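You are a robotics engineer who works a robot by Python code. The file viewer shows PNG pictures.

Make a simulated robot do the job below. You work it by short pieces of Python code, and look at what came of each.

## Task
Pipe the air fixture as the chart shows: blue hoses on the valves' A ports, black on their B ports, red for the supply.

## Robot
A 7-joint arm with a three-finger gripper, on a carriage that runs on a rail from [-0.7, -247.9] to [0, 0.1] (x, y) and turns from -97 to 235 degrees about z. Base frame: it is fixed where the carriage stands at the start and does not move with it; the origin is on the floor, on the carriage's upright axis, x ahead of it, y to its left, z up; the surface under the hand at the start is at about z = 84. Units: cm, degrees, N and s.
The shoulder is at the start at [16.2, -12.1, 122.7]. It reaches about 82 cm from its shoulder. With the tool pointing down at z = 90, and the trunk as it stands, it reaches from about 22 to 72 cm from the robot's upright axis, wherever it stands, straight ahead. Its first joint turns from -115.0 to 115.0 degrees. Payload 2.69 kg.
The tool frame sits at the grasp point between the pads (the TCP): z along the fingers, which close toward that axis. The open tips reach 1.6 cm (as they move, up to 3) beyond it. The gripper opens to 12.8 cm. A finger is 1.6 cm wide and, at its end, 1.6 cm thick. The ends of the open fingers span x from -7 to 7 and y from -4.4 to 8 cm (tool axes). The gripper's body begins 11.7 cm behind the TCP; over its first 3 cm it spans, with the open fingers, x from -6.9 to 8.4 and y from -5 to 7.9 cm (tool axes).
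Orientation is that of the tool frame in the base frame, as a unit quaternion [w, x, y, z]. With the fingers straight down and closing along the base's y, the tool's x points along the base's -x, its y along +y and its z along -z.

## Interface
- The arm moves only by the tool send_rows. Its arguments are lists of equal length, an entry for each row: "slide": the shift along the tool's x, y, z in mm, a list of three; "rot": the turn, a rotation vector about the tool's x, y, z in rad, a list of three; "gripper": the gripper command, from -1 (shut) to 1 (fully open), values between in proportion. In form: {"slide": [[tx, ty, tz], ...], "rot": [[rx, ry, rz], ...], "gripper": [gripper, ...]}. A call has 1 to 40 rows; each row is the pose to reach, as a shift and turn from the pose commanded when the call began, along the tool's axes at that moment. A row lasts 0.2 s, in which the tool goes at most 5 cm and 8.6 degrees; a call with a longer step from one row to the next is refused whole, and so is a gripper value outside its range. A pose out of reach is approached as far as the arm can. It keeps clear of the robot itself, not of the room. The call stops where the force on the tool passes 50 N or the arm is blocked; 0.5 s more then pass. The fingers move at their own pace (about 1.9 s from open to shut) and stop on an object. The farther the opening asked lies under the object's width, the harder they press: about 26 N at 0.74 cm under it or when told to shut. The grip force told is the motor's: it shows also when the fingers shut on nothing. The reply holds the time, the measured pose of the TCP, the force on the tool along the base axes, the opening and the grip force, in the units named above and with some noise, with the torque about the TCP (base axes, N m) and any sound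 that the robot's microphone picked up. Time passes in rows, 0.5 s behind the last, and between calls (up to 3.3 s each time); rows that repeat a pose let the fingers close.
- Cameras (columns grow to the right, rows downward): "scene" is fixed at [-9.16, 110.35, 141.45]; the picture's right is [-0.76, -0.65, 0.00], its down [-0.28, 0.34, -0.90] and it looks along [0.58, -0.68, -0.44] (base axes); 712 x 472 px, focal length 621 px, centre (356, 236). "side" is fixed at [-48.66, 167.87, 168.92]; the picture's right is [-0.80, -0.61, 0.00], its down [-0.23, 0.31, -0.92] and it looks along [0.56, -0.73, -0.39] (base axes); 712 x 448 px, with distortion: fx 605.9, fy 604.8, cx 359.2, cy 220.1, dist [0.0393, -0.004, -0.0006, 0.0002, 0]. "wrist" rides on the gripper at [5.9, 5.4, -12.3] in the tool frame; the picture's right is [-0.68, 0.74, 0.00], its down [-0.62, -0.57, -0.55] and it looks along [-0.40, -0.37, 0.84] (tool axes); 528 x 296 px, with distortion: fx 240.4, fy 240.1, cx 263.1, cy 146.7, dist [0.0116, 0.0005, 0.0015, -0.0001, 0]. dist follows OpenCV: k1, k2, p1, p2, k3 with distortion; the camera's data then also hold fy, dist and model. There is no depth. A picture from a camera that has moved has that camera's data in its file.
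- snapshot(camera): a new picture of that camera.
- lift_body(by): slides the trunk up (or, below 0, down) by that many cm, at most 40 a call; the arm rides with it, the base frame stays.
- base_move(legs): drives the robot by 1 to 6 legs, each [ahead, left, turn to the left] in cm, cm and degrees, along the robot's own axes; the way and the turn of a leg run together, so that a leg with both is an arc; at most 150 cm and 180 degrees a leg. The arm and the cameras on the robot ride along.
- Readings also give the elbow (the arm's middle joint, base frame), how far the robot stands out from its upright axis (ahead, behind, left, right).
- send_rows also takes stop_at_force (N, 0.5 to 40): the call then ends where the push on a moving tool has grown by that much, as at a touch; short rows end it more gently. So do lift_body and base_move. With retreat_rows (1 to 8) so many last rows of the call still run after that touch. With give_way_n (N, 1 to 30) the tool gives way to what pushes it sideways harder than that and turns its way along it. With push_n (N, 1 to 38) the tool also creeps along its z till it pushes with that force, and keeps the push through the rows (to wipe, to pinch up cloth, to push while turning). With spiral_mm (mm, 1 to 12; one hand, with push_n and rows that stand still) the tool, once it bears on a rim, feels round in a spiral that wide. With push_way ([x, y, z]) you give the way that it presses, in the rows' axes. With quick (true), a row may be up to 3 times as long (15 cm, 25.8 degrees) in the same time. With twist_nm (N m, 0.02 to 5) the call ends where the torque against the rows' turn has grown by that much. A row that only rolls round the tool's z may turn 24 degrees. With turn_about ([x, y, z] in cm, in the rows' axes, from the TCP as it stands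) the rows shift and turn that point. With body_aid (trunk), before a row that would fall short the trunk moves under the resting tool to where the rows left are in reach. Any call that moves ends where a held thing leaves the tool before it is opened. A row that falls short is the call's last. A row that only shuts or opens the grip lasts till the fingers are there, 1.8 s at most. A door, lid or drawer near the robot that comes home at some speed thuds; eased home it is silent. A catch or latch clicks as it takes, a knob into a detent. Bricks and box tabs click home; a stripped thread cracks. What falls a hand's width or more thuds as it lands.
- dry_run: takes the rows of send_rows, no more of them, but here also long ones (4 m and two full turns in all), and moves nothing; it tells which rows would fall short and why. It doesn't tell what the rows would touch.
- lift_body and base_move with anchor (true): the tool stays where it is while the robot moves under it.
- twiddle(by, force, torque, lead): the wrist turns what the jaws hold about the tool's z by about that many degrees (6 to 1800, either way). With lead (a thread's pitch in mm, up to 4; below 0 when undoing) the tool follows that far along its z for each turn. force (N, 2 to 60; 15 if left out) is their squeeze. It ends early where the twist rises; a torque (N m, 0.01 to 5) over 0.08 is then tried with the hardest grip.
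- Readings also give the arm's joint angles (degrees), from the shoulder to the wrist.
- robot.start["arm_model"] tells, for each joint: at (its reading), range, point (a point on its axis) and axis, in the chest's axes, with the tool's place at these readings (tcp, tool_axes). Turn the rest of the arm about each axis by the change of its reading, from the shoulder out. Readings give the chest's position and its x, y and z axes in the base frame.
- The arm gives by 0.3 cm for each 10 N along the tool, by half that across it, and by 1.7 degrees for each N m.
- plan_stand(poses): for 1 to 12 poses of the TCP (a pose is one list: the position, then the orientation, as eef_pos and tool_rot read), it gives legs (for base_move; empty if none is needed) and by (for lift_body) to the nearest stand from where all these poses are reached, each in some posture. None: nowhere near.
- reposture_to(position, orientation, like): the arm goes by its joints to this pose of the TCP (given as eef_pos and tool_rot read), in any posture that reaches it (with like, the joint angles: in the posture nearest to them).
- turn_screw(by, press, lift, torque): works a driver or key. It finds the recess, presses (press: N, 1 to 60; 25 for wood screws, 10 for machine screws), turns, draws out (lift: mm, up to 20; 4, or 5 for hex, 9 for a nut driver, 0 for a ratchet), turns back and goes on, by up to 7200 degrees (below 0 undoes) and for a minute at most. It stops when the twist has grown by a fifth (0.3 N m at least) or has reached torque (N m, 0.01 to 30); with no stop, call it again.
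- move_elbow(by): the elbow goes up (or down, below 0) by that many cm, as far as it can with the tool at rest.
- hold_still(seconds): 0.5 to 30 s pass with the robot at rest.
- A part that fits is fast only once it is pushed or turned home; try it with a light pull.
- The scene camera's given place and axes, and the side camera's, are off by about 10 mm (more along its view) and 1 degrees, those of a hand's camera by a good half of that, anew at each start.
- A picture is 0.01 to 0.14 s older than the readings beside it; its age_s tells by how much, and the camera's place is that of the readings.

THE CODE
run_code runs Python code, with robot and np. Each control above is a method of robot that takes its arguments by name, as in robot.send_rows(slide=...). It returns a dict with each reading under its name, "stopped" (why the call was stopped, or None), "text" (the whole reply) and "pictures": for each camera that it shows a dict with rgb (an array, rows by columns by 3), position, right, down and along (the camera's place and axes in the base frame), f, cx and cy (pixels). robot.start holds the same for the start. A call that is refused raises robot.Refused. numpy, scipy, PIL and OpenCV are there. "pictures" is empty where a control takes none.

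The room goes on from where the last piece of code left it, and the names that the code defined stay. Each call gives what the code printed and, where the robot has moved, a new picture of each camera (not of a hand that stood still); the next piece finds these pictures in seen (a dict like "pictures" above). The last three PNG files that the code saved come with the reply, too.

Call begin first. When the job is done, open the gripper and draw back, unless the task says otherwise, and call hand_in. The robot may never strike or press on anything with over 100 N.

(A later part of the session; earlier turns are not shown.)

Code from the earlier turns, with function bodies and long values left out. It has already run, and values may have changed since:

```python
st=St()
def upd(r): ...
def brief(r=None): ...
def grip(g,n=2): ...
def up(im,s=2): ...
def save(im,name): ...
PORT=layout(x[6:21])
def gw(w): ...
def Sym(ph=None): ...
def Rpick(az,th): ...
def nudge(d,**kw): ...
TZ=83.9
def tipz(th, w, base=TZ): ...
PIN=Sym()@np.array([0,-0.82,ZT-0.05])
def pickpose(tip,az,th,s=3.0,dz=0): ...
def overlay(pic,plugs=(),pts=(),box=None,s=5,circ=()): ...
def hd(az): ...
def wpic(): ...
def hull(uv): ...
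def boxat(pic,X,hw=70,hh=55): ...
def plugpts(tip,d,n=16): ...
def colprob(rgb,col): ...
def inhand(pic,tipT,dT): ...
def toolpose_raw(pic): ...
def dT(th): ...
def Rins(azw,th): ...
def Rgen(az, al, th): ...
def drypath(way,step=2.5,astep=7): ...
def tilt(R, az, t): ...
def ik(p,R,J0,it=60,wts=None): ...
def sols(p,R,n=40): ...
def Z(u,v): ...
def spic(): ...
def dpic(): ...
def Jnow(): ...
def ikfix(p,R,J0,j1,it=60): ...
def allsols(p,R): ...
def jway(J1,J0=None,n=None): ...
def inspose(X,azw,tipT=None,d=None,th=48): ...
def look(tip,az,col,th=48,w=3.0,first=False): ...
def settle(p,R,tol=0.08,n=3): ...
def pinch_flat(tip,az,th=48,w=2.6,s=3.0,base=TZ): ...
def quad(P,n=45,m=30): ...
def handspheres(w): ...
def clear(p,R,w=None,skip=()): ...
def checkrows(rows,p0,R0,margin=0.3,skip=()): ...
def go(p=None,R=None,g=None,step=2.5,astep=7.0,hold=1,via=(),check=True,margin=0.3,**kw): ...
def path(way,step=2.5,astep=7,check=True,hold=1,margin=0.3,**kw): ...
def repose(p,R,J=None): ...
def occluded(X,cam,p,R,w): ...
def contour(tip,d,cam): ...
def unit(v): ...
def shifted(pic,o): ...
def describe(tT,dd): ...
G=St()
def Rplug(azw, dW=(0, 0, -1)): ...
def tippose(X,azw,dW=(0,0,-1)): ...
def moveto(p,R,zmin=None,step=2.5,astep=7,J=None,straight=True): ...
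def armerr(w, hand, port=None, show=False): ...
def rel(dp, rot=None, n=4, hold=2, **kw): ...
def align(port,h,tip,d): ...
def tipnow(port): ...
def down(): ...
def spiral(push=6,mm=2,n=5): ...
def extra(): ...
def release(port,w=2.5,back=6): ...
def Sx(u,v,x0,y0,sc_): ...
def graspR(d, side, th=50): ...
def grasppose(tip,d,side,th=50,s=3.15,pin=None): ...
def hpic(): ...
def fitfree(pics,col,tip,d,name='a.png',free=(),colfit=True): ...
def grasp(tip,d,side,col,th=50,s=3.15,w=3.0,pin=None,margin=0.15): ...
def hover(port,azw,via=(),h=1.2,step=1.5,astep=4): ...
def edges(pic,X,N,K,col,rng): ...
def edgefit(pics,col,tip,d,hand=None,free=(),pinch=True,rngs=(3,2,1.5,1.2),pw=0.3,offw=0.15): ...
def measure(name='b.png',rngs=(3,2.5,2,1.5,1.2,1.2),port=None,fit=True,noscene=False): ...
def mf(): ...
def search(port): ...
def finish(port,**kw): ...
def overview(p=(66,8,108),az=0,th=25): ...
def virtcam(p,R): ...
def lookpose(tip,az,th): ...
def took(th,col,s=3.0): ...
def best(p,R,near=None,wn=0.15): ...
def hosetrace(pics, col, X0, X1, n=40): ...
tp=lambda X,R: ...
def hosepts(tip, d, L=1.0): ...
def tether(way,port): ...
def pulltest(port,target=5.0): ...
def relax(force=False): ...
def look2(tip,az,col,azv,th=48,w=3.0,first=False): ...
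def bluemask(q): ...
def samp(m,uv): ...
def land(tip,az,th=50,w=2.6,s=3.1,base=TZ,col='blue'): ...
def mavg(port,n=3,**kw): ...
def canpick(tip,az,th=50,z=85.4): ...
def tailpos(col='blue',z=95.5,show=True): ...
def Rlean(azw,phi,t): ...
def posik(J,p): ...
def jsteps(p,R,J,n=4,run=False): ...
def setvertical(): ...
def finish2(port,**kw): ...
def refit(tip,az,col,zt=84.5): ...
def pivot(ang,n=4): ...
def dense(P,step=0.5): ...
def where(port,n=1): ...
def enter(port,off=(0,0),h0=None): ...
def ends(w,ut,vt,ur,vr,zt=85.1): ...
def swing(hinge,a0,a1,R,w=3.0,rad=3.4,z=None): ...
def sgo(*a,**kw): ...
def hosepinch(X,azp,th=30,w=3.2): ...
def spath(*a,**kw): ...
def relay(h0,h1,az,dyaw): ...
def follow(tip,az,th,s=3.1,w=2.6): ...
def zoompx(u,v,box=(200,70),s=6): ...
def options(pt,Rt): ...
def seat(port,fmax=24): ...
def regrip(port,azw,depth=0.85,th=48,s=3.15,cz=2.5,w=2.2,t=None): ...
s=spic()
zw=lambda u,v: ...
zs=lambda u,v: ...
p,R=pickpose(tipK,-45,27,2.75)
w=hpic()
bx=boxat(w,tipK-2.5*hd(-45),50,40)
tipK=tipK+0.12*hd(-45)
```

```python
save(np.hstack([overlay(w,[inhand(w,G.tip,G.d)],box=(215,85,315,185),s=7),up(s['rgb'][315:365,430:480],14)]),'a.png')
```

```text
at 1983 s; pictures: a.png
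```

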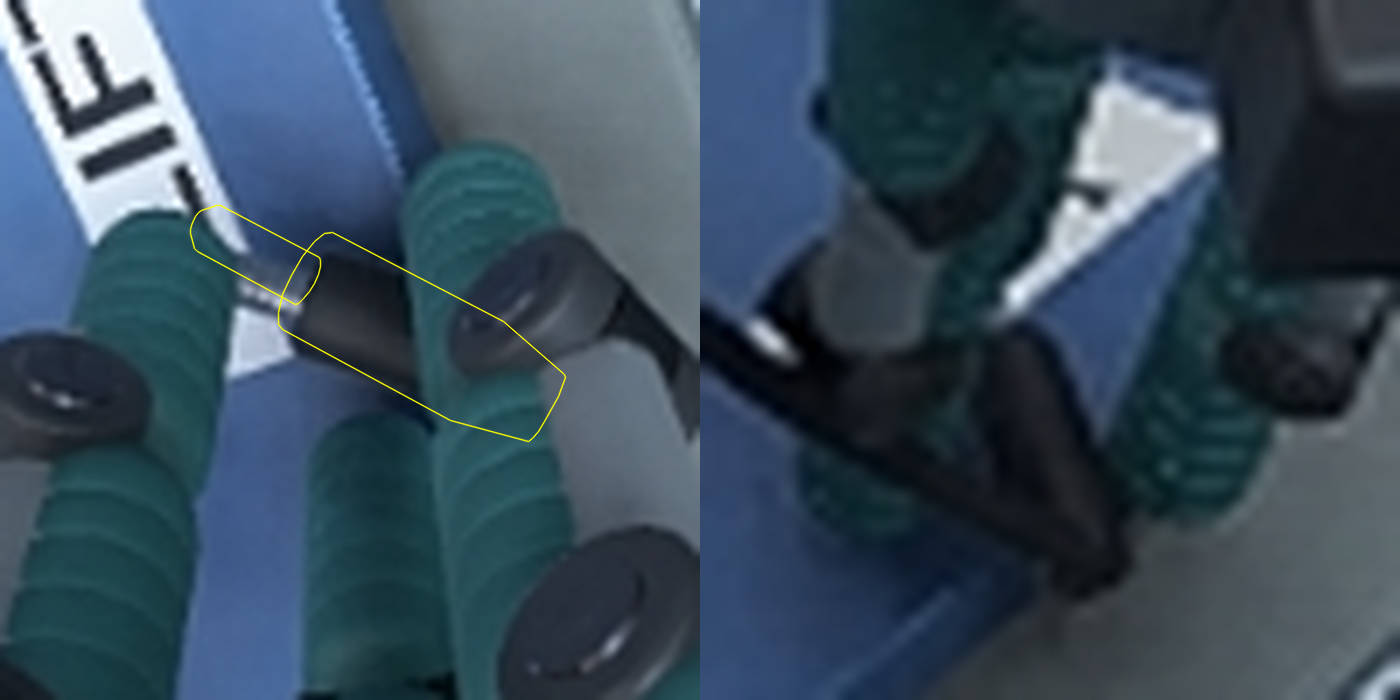

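```python
nudge([0,0,-0.2]); grip(-1,3); brief()
sgo(st.p+[0.5,0,3],step=0.6,hold=2,check=False); brief()
G.tip=PIN+2.6*G.d
tip,d=measure(noscene=True)
```

```text
pos [30.21 43.12 88.34] z [ 0.33 -0.32 -0.89] x [ 0.19 -0.9   0.39] F [0.8, 0.8, 2.6] T [0.01, -0.07, -0.01] w 1.65 ff 26.0 stop None J [3.4, -60.3, 75.4, 78.3, -41.9, 56.8, -11.0]
pos [30.67 43.01 91.39] z [ 0.32 -0.32 -0.89] x [ 0.19 -0.9   0.4 ] F [0.1, 0.1, -0.1] T [0.0, 0.0, 0.04] w 1.65 ff 25.8 stop None J [4.3, -60.5, 70.4, 81.3, -42.0, 58.7, -13.2]
th 20.2 yaw 2.3 tip(sym) [0.11 1.72 3.37]  s 2.71  cross z 2.43 x 0.00 | scene off [0. 0.] | arm err [0. 0. 0.] [] | d [ 0.73 -0.67  0.12] | tip [33.1  41.02 89.11]
at 1987 s; pictures: scene, wrist, side, b.png
```

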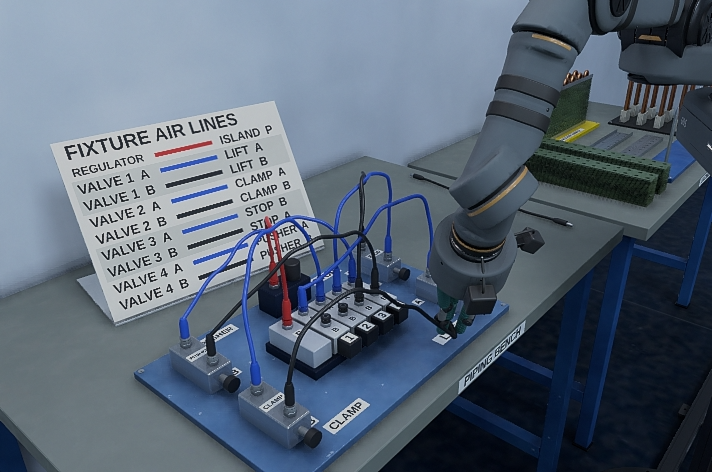

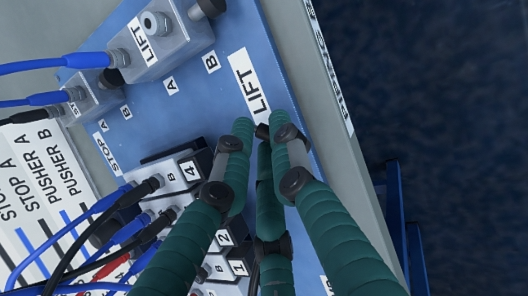

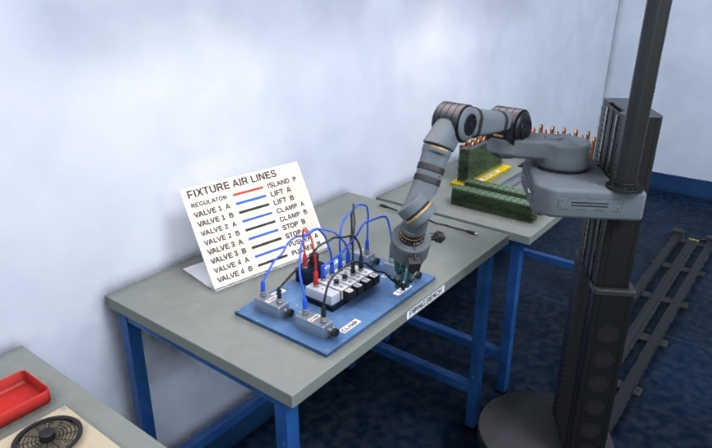

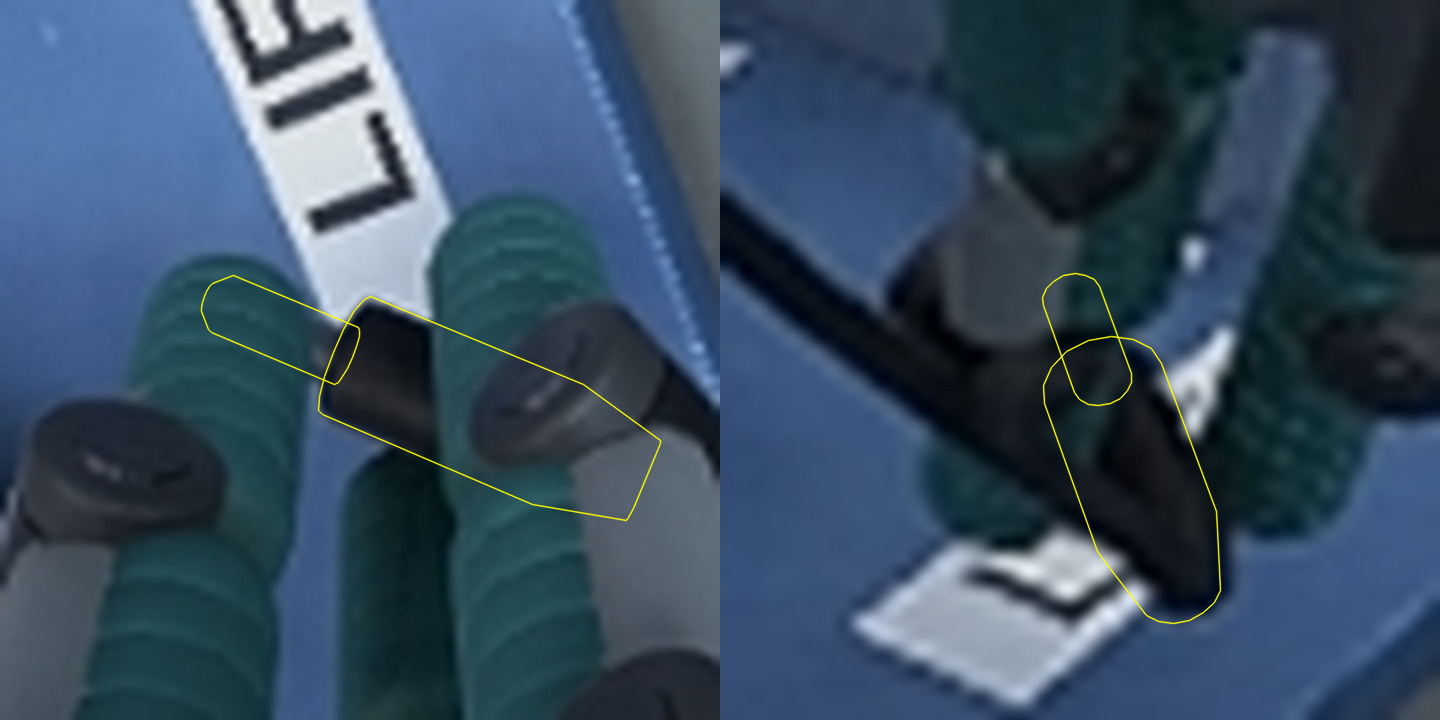

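```python
BASE=84.95
for azn in (-90,-85,-80):
    hinge=np.array([33.0,42.7]); tipN=np.r_[hinge,BASE+0.6]+4.45*hd(azn)
    pN,RN=pickpose(tipN,azn-1,24,2.7); zN=tipz(24,1.6,BASE)
    out=[]
    for th in (38,41,44):
        p2,R2=pickpose(tipN,azn,th,3.2)
        out.append((th,drypath([(np.r_[pN[:2],zN+3],RN),(np.r_[pN[:2],zN],RN),(p2,R2),(p2+[0,0,4],R2)],1,3)[:60],clear(p2,R2,2.6)[2]))
    print(azn,out)
```

```text
-90 [(38, 'every row is in reach', (1.89, 'coils')), (41, 'every row is in reach', (1.76, 'coils')), (44, "would fall short: row 26, 27, 28 (row 26: the arm can't take", (1.65, 'coils'))]
-85 [(38, 'every row is in reach', (2.04, 'coils')), (41, 'every row is in reach', (2.05, 'coils')), (44, 'every row is in reach', (2.01, 'coils'))]
-80 [(38, 'every row is in reach', (2.17, 'coils')), (41, 'every row is in reach', (2.19, 'coils')), (44, 'every row is in reach', (2.2, 'coils'))]
at 1987 s; pictures: scene, wrist, side
```

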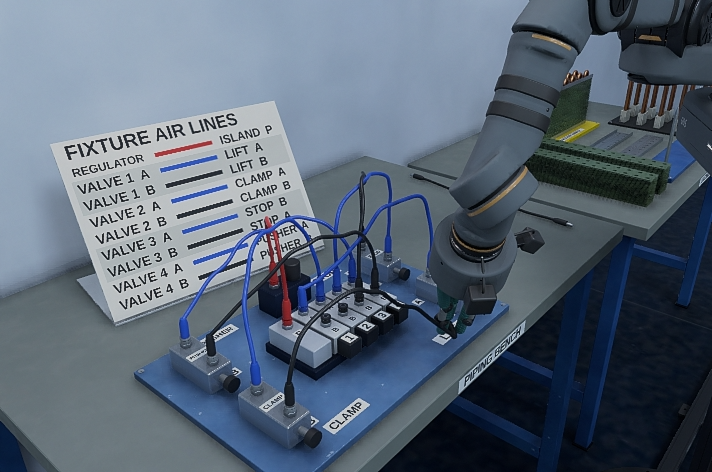

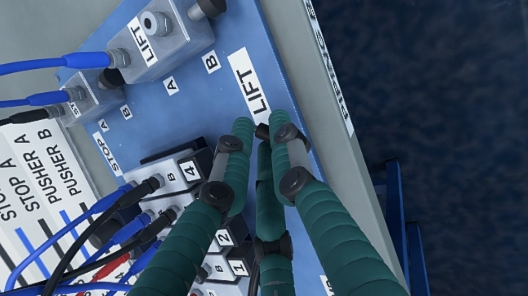

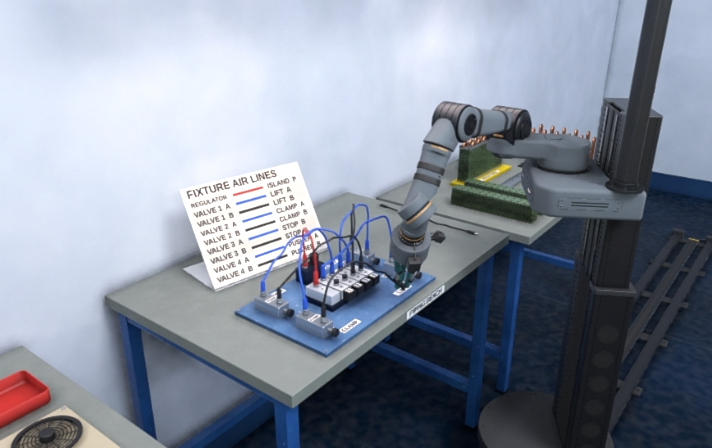

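```python
azn=-88; hinge=np.array([32.8,42.7]); tipN=np.r_[hinge,BASE+0.6]+4.45*hd(azn)
pN,RN=pickpose(tipN,azn-1,24,2.7); zN=tipz(24,1.6,BASE)
spath([(np.r_[pN[:2],zN+2.5],RN),(np.r_[pN[:2],zN+0.8],RN)],step=0.8,astep=3,hold=2); settle(np.r_[pN[:2],zN+0.8],RN)
go(np.r_[pN[:2],zN-0.6],RN,step=0.15,hold=0,stop_at_force=2.5,check=False); print(st.p[2]-zN)
upd(robot.hold_still(seconds=8)); brief()
grip(gw(2.5),3); w=hpic(); save(overlay(w,[(tipN,hd(azn))],box=(200,70,330,200),s=5),'a.png')
```

```text
STOPPED stopped in row 8: the force on the tool changed by as much as was asked; the commanded pose now lies on the row's line, as far along as the tool got
0.07426227103303518
pos [32.85 41.28 88.37] z [ 0.   -0.41 -0.91] x [-0.48 -0.8   0.36] F [0.0, -0.6, 0.4] T [0.03, -0.02, -0.01] w 1.65 ff 25.6 stop None J [2.7, -44.4, 78.0, 68.0, -27.4, 67.4, -0.9]
at 2003 s; pictures: scene, wrist, side, a.png
```

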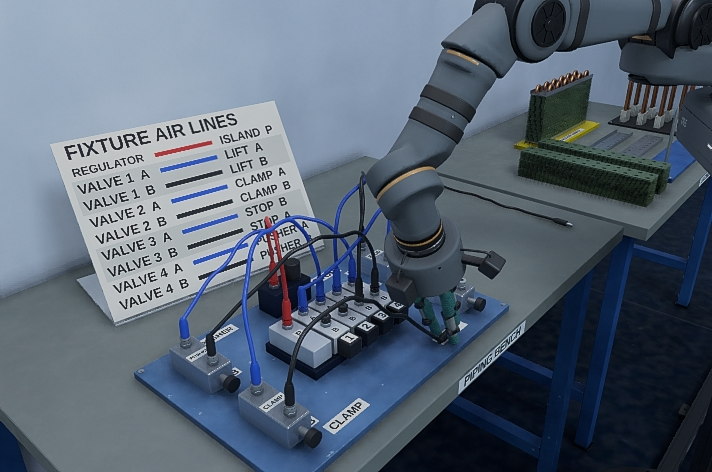

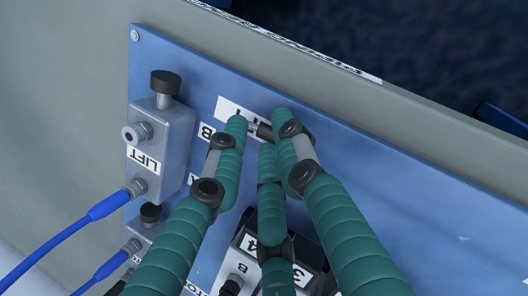

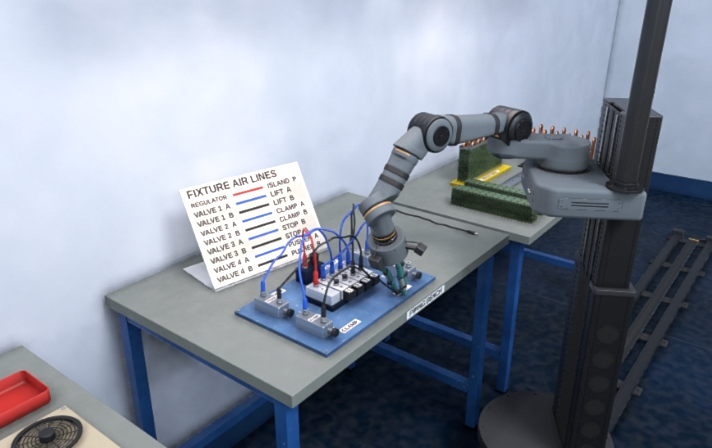

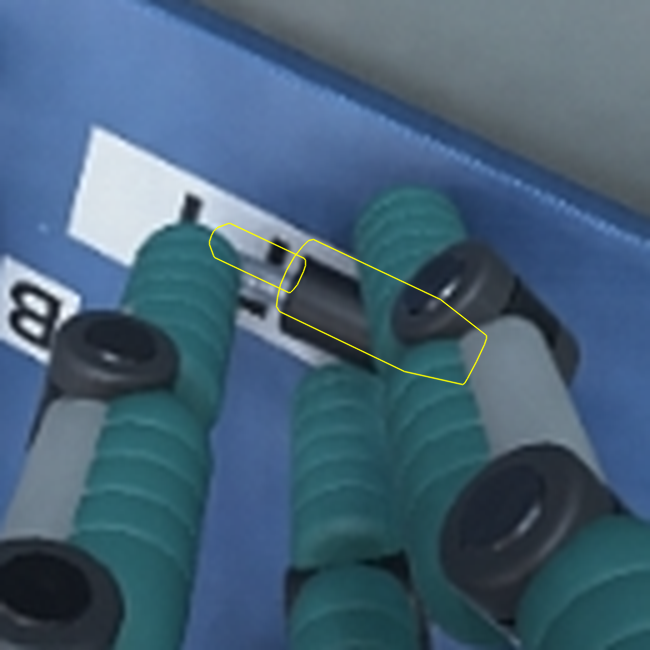

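```python
brief()
sgo(st.p+[0,0,0.6],step=0.3,check=False,hold=3); brief()
w=hpic(); save(overlay(w,[(tipN,hd(azn))],box=(200,70,330,200),s=6),'a.png')
```

```text
pos [32.92 41.39 88.62] z [ 0.   -0.41 -0.91] x [-0.49 -0.79  0.36] F [0.5, -1.0, 2.6] T [0.0, 0.02, 0.03] w 2.47 ff 0.0 stop None J [2.7, -44.3, 78.0, 67.9, -27.3, 67.6, -0.8]
pos [32.98 41.34 88.96] z [ 0.   -0.41 -0.91] x [-0.49 -0.79  0.36] F [-0.7, -0.6, 0.2] T [-0.03, 0.0, 0.02] w 2.47 ff 0.1 stop None J [2.8, -44.5, 77.2, 68.5, -27.4, 67.9, -0.9]
at 2004 s; pictures: scene, wrist, side, a.png
```

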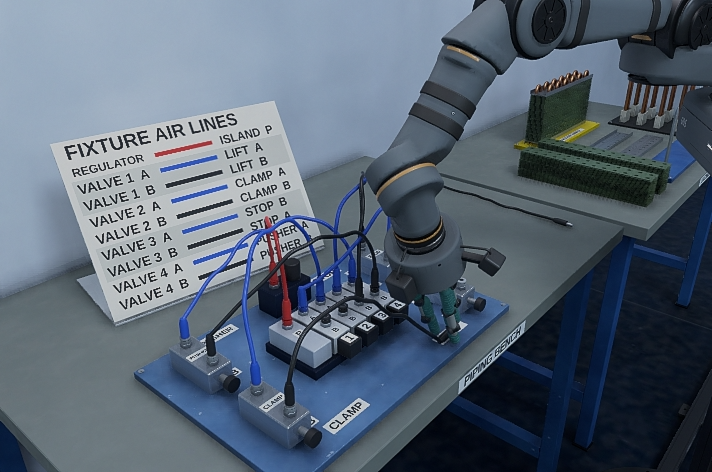

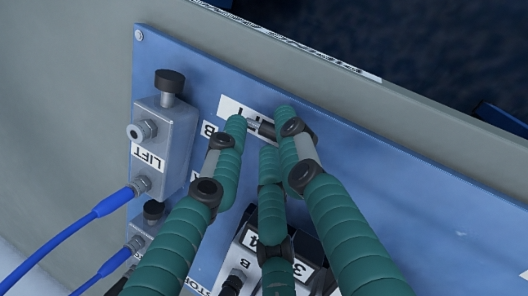

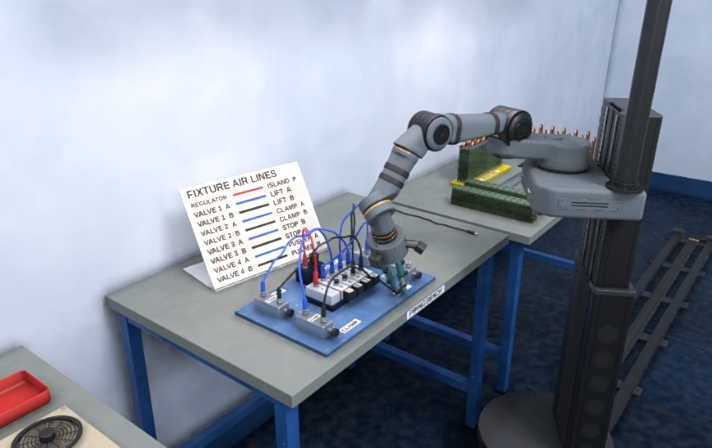

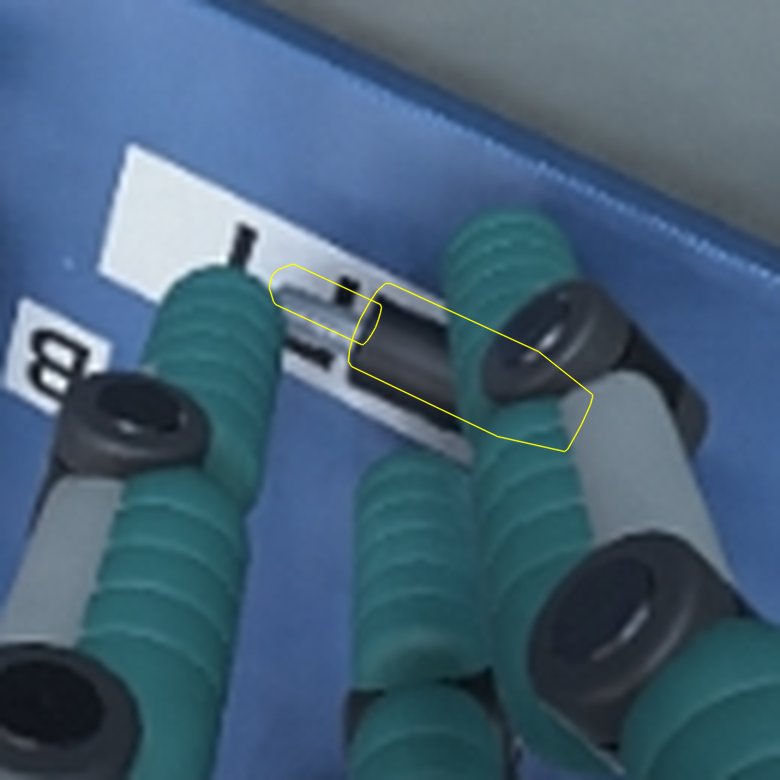

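```python
def follow(tip,az,th,s=3.1,w=2.6,base=TZ):
    p,R=pickpose(tip,az,th,s); z=tipz(th,w,base)
    sgo(np.r_[st.p[:2],max(z+0.6,min(st.p[2],z+1.0))],step=0.3,check=False,hold=0)
    sgo(np.r_[p[:2],z+0.55],R,step=0.2,astep=2,check=False,hold=2,stop_at_force=4); settle(np.r_[p[:2],z+0.55],R)
    go(np.r_[p[:2],z-0.5],R,step=0.15,hold=0,stop_at_force=3,check=False); print('down at',st.p[2]-z); nudge([0,0,-0.15])
tipM=tipN+0.2*hd(azn+90)-0.12*hd(azn)
follow(tipM,-88,39,3.1,2.5,BASE+0.05); brief()
G.d=dT(39);G.tip=PIN+3.1*G.d
w=hpic(); save(overlay(w,[inhand(w,G.tip,G.d)],box=(200,70,330,200),s=6),'a.png')
```

```text
STOPPED stopped in row 5: the force on the tool changed by as much as was asked; the commanded pose now lies on the row's line, as far along as the tool got
down at 0.12890970003597602
pos [33.02 42.65 88.57] z [ 0.02 -0.63 -0.78] x [-0.48 -0.69  0.55] F [0.0, 0.2, 3.7] T [-0.01, -0.03, -0.01] w 2.45 ff 0.0 stop None J [-23.4, -14.3, 94.6, 36.6, -47.2, 103.5, -20.0]
at 2011 s; pictures: scene, wrist, side, a.png
```

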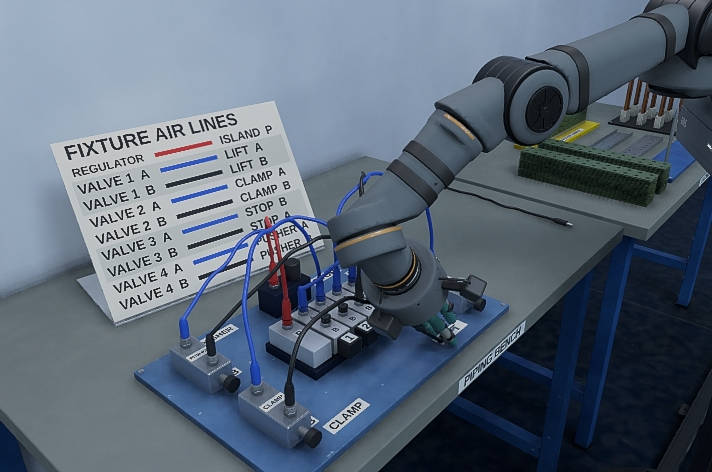

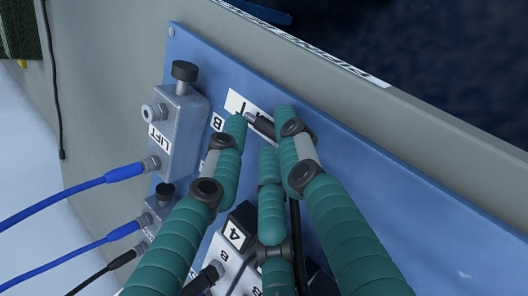

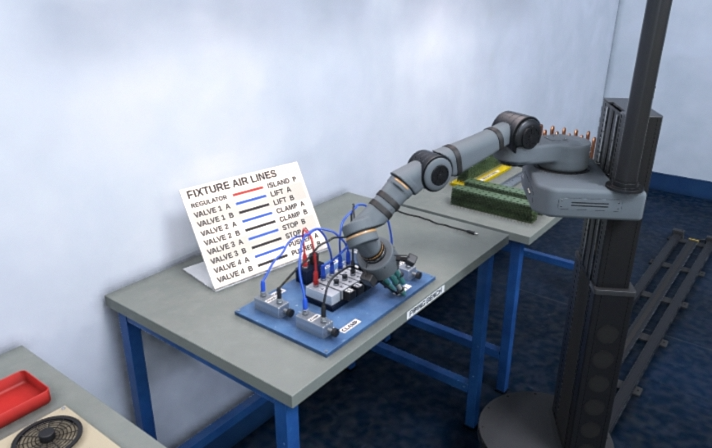

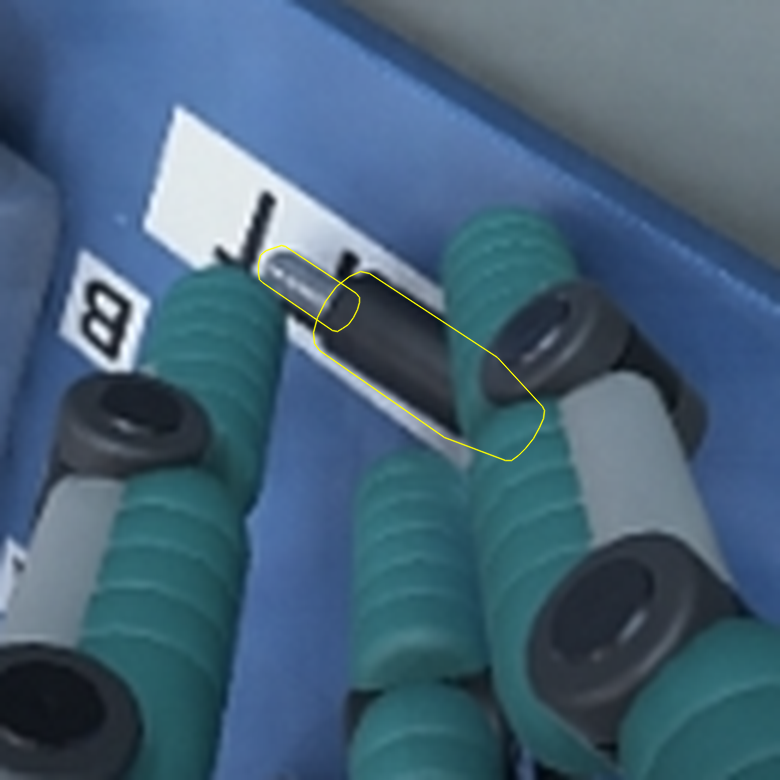

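```python
grip(-1,3); brief()
sgo(st.p+[-0.5,0,4],step=0.7,hold=2,check=False); brief()
tip,d=measure(noscene=True)
for azw in (175,180,185,190):
    p_,R_=tippose(PORT['B2']-[0,0,1.5],azw); print(azw,clear(p_,R_)[:5],[np.round(J) for J in allsols(p_,R_) if J[5]>0][::3])
```

```text
pos [32.97 42.62 88.46] z [ 0.02 -0.63 -0.77] x [-0.48 -0.68  0.55] F [-1.0, 0.2, -0.9] T [0.02, 0.0, 0.03] w 1.58 ff 25.6 stop None J [-23.0, -14.7, 94.5, 37.1, -46.9, 102.9, -19.5]
pos [32.53 42.47 92.54] z [ 0.02 -0.64 -0.77] x [-0.48 -0.68  0.55] F [1.0, -0.7, -0.3] T [-0.01, 0.02, -0.02] w 1.58 ff 25.6 stop None J [-19.4, -19.8, 85.7, 47.2, -45.4, 102.0, -17.9]
th 30.3 yaw 2.4 tip(sym) [0.13 1.93 4.38]  s 3.19  cross z 2.77 x -0.00 | scene off [0. 0.] | arm err [0. 0. 0.] [] | d [ 0.07 -0.98  0.16] | tip [32.92 38.26 90.43]
175 [(0.08, 'B2'), (0.4, 'island'), (0.81, 'B3'), (1.51, 'coils'), (1.66, 'B1')] [array([  0., -60.,  87.,  67., -92.,  78., 162.])]
180 [(0.08, 'B2'), (0.4, 'island'), (0.74, 'B3'), (1.51, 'coils'), (1.69, 'B1')] [array([ 15., -78.,  89.,  59., -93.,  78., 156.])]
185 [(0.08, 'B2'), (0.4, 'island'), (0.69, 'B3'), (1.51, 'coils'), (1.73, 'B1')] [array([ -60.,   24.,   79.,  100., -137.,   70., -167.]), array([ 15., -78.,  85.,  71., -98.,  73., 165.])]
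190 [(0.08, 'B2'), (0.4, 'island'), (0.65, 'B3'), (1.51, 'coils'), (1.78, 'B1')] [array([ -75.,   47.,   79.,   99., -149.,   69., -168.]), array([ -30.,  -19.,   78.,  107., -133.,   73., -162.]), array([  45., -107.,   99.,   34.,  -93.,   77.,  138.])]
at 2014 s; pictures: scene, wrist, side, b.png
```

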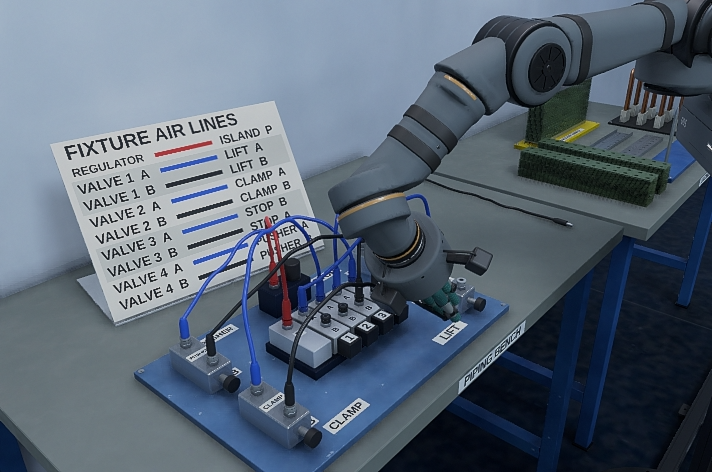

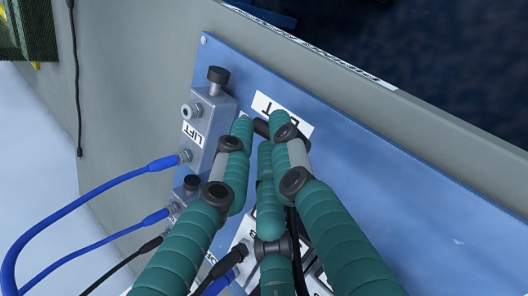

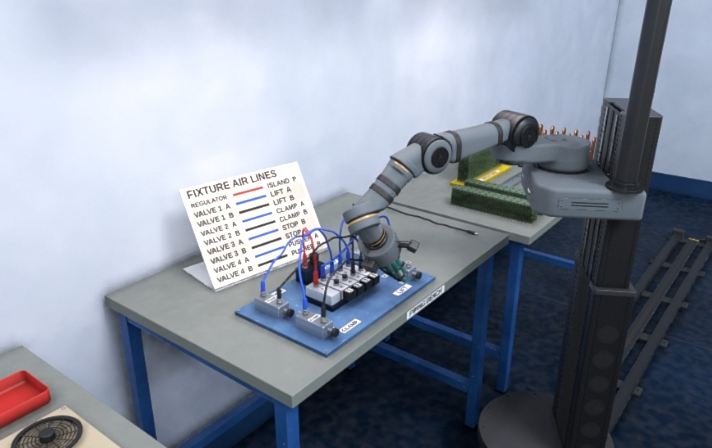

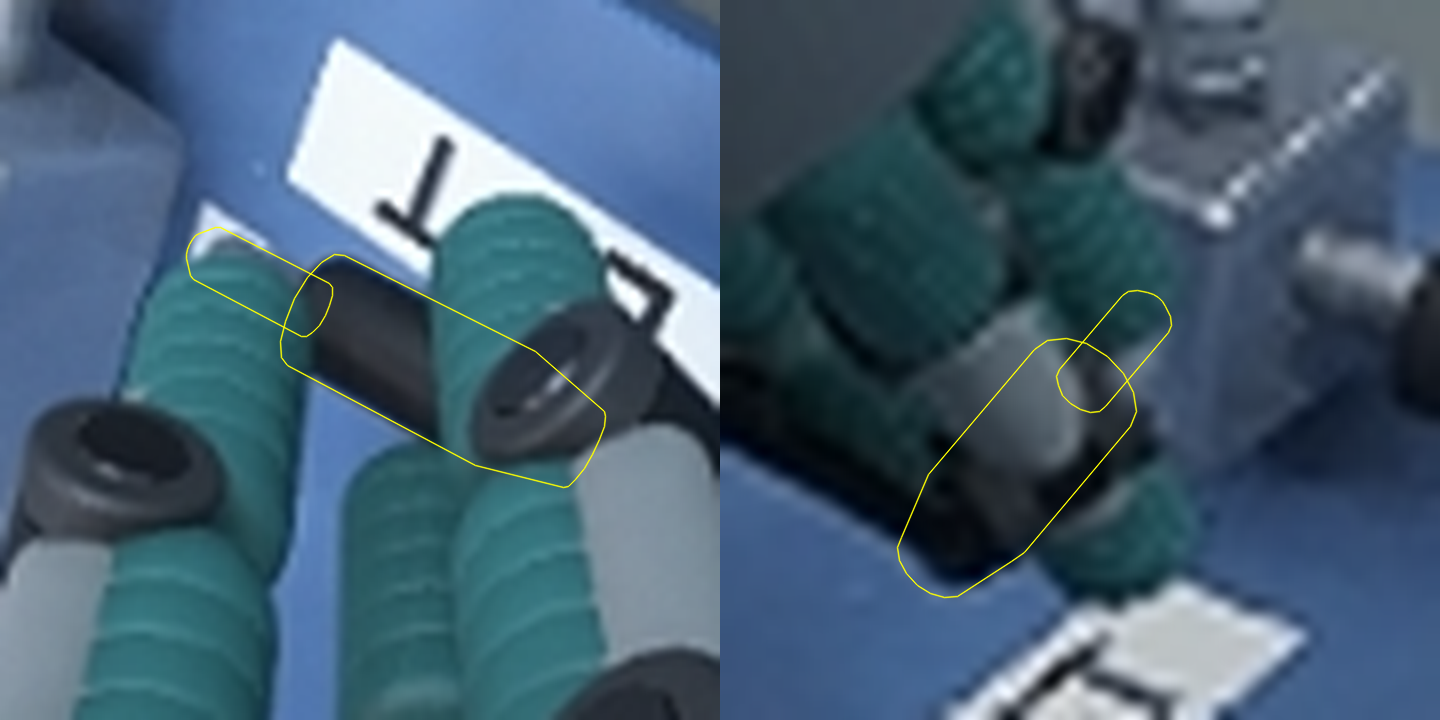

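```python
G.d=dT(36.5);G.tip=np.r_[PIN[:2],2.75]+3.2*G.d
azw=182
way=[(np.array([31,43,101.]),Rpick(-95,12)),(np.array([31,45,105.]),Rpick(-135,-10)),(np.array([32,49,103.]),Rpick(azw,-38)),tippose(PORT['B2']+[-7,0,4],azw)]
print(drypath(way+[tippose(PORT['B2']+[0,0,1],azw),tippose(PORT['B2']-[0,0,2.2],azw)],2,5)[:400],[clear(*x)[0] for x in way],[round(tether([x],'CB'),1) for x in way])
```

```text
every row is in reach [(10.12, 'coils'), (13.31, 'B4'), (11.56, 'B3'), (6.96, 'coils')] [np.float64(26.7), np.float64(25.8), np.float64(22.9), np.float64(20.2)]
at 2014 s; pictures: scene, wrist, side
```

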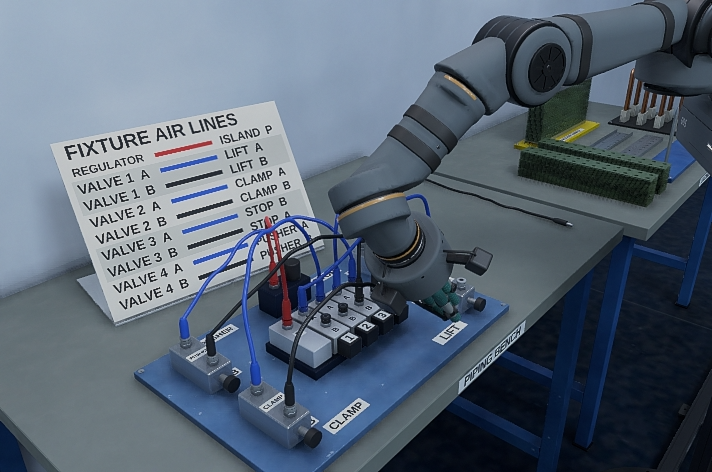

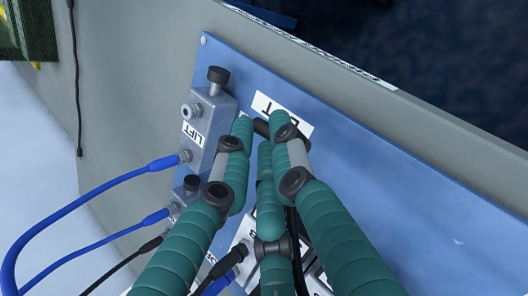

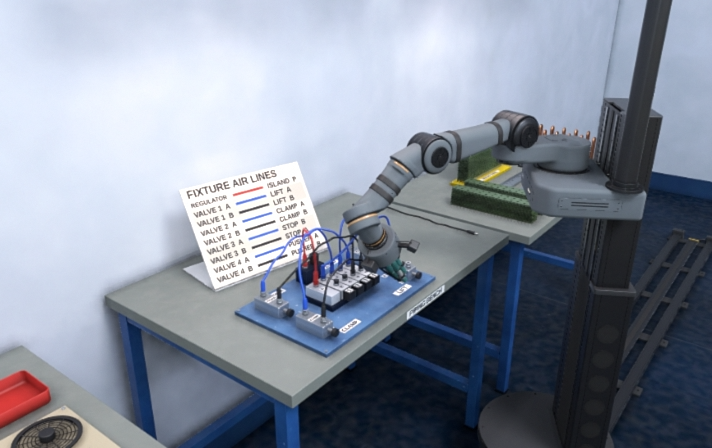

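```python
spath(way,step=1.0,astep=3.5,hold=4); brief()
tip,d=measure(port='B2')
```

```text
pos [35.04 50.91 99.36] z [ 0.8   0.03 -0.59] x [-0.53  0.49 -0.69] F [0.1, -0.1, 1.0] T [0.02, 0.01, 0.01] w 1.58 ff 25.6 stop None J [14.8, -84.7, 72.0, 76.3, -83.8, 75.2, 153.7]
th 38.5 yaw 4.5 tip(sym) [0.26 1.73 4.74]  s 3.27  cross z 2.71 x 0.00 | scene off [ 0.09 -0.9 ] | arm err [0. 0. 0.] [] | d [ 0.04 -0.07 -1.  ] | tip [-6.94 -0.1   3.76]
at 2024 s; pictures: scene, wrist, side, b.png
```

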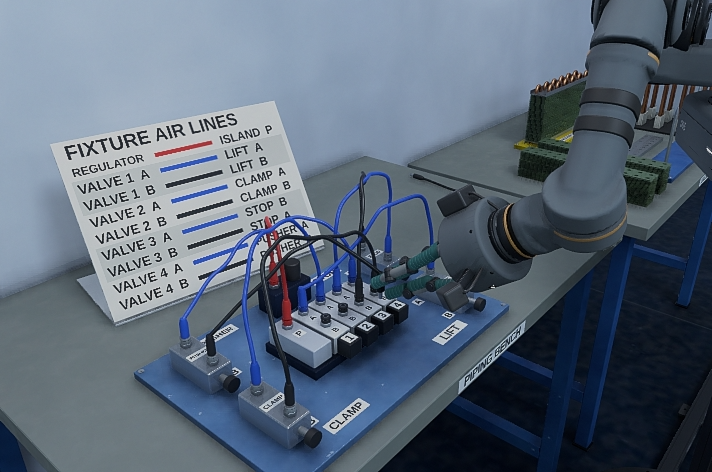

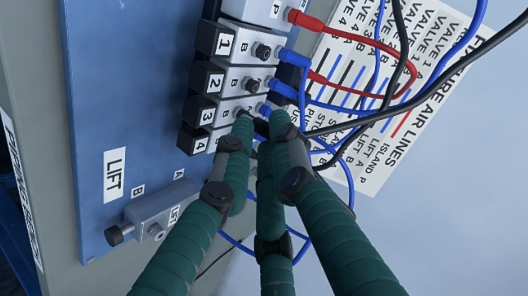

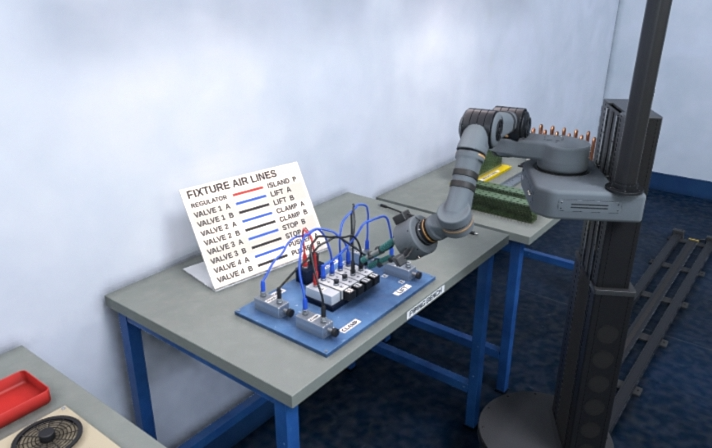

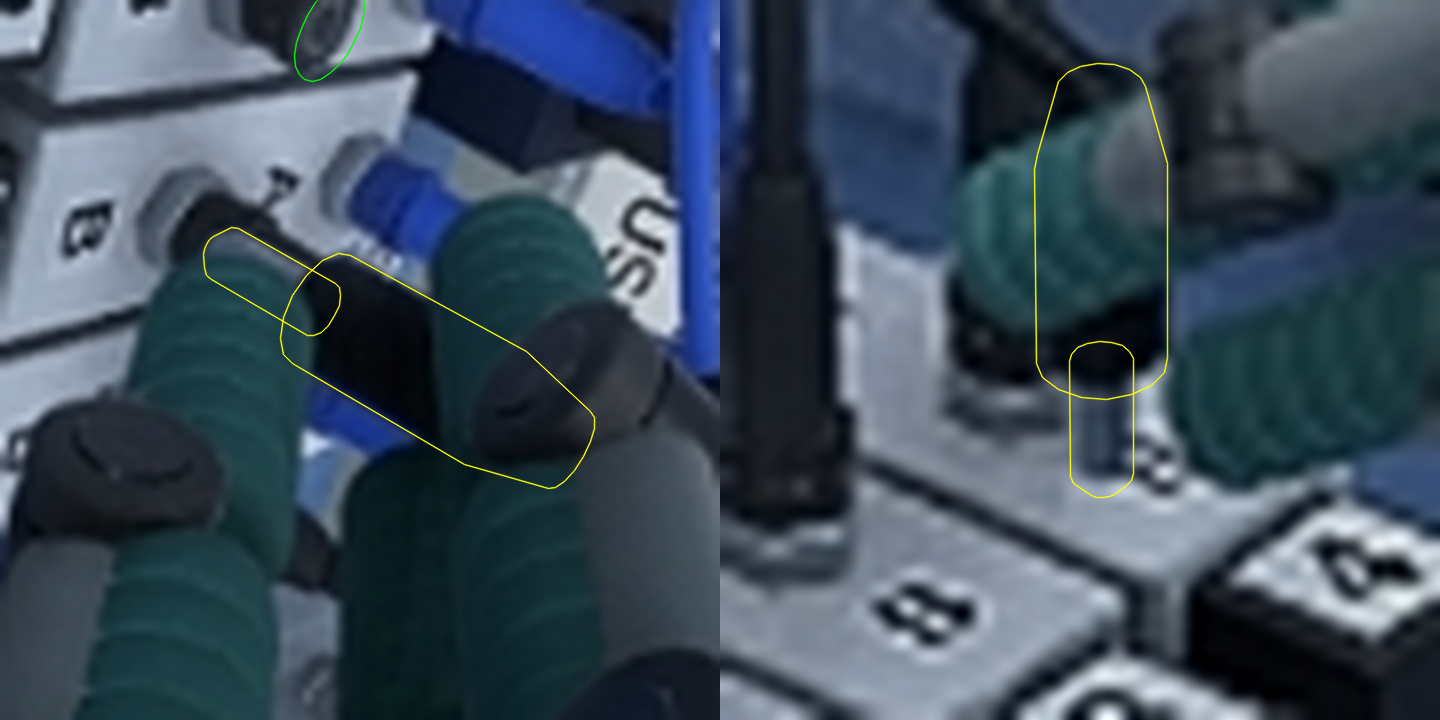

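```python
G.d=unit(G.d+dT(36.5)); G.tip=np.r_[PIN[:2],2.73]+3.22*G.d
spath([tippose(PORT['B2']+[-3.5,0,2.0],azw),tippose(PORT['B2']+[-0.3,0,1.4],azw)],step=0.6,astep=3,hold=4,stop_at_force=5); brief()
tip,d=mavg('B2',n=2)
```

```text
pos [41.8  50.94 96.91] z [ 0.79  0.03 -0.61] x [-0.54  0.52 -0.67] F [0.6, 0.2, -0.1] T [0.04, 0.03, 0.01] w 1.58 ff 26.1 stop None J [19.0, -79.8, 76.0, 71.9, -87.2, 68.6, 155.0]
th 32.4 yaw 2.4 tip(sym) [0.14 1.88 4.49]  s 3.21  cross z 2.77 x 0.00 | scene off [ 0.02 -0.04] | arm err [-0.05  0.02 -0.05] ['B1', 'B2'] | d [-0.09 -0.01 -1.  ] | tip [-0.58  0.06  1.38]
th 32.4 yaw 2.3 tip(sym) [0.13 1.89 4.48]  s 3.21  cross z 2.77 x 0.00 | scene off [ 0.01 -0.05] | arm err [-0.05  0.02 -0.05] ['B1', 'B2'] | d [-0.09 -0.01 -1.  ] | tip [-0.58  0.07  1.39]
avg th 32.4 yaw 2.3 tip(sym) [0.13 1.88 4.48]  s 3.21  cross z 2.77 x 0.00 [-0.58  0.06  1.38] [-0.09 -0.01 -1.  ]
at 2028 s; pictures: scene, wrist, side, b.png
```

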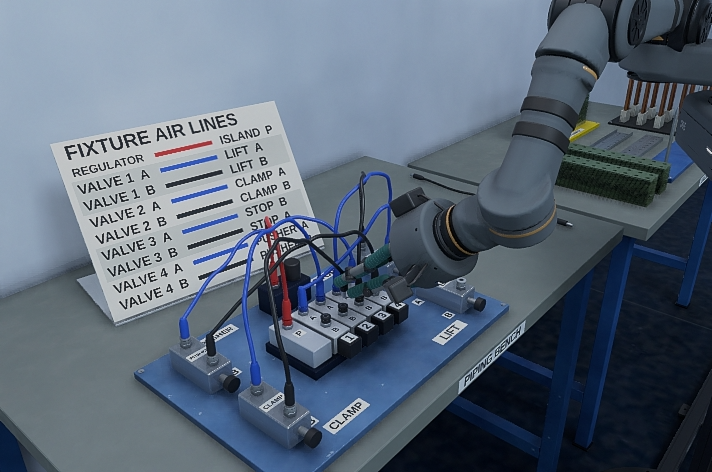

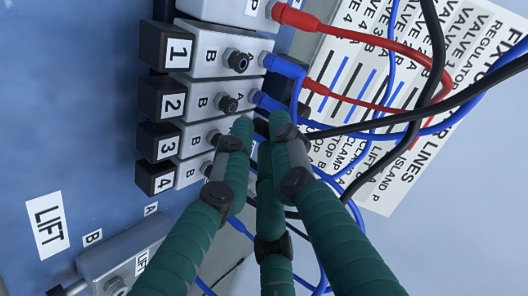

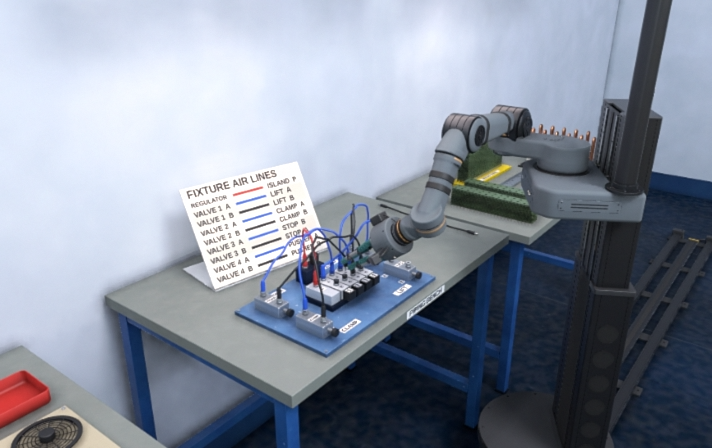

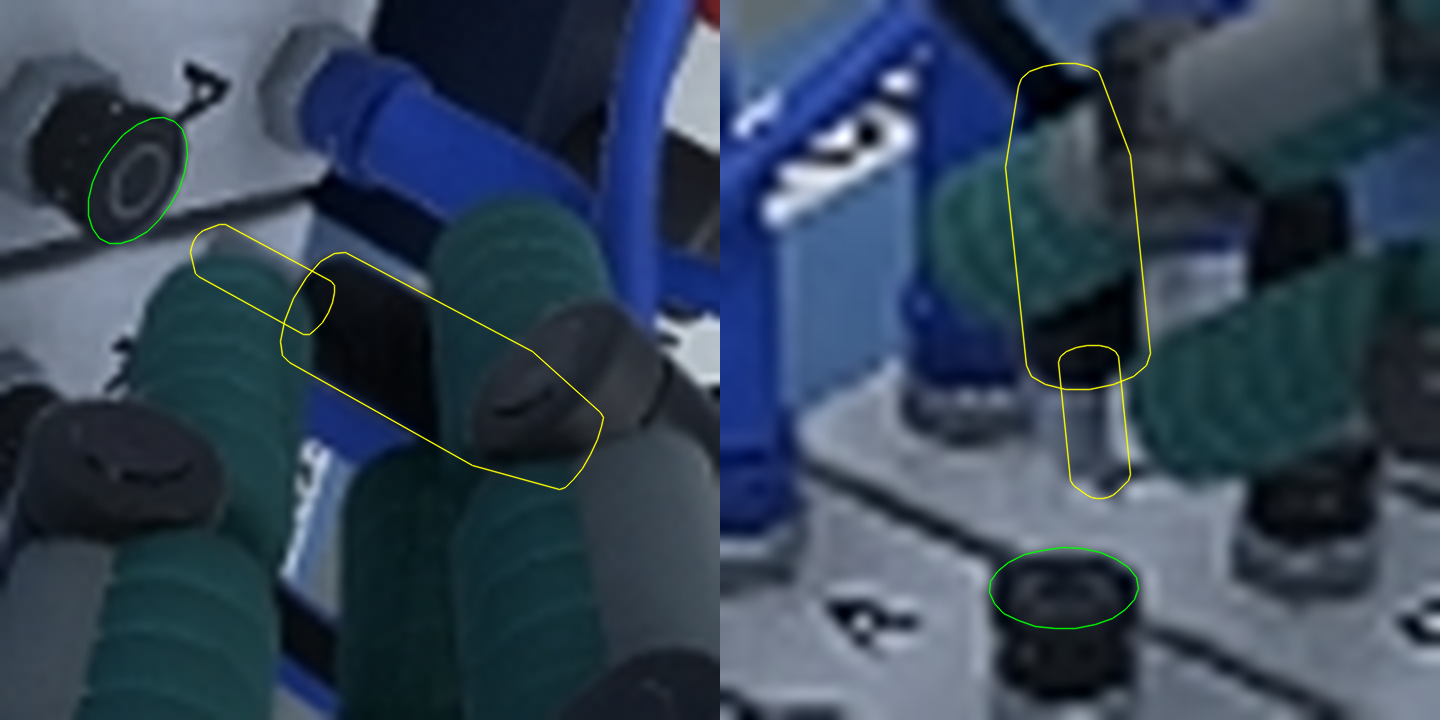

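```python
def setmodel(th,yaw,s,cz):
    t=np.radians(th); y=np.radians(yaw); ds=np.array([np.sin(y),np.cos(t)*np.cos(y),np.sin(t)*np.cos(y)])
    G.d=Sym()@ds; G.tip=np.r_[PIN[:2],cz]+s*G.d; G.s_=s; print(describe(G.tip,G.d))
setmodel(35.5,3.2,3.2,2.74)
tip,d=measure(port='B2',fit=False); align('B2',0.55,tip,d)
tip,d=measure(port='B2',fit=False)
w=G.w; s=G.s
save(np.hstack([up(w['rgb'][95:145,225:275],14),up(s['rgb'][285:320,325:360],20)]),'a.png')
```

```text
th 35.5 yaw 3.2 tip(sym) [0.18 1.78 4.6 ]  s 3.20  cross z 2.74 x 0.00
th 35.5 yaw 3.2 tip(sym) [0.18 1.78 4.6 ]  s 3.20  cross z 2.74 x 0.00 | scene off [0. 0.] | arm err [-0.05  0.02 -0.05] ['B1', 'B2'] | d [-0.04 -0.02 -1.  ] | tip [-0.42  0.02  1.4 ]
th 35.5 yaw 3.2 tip(sym) [0.18 1.78 4.6 ]  s 3.20  cross z 2.74 x 0.00 | scene off [0. 0.] | arm err [0.02 0.01 0.02] ['B1'] | d [ 0. -0. -1.] | tip [-0.1  -0.02  0.65]
at 2030 s; pictures: scene, wrist, side, b.png, a.png
```

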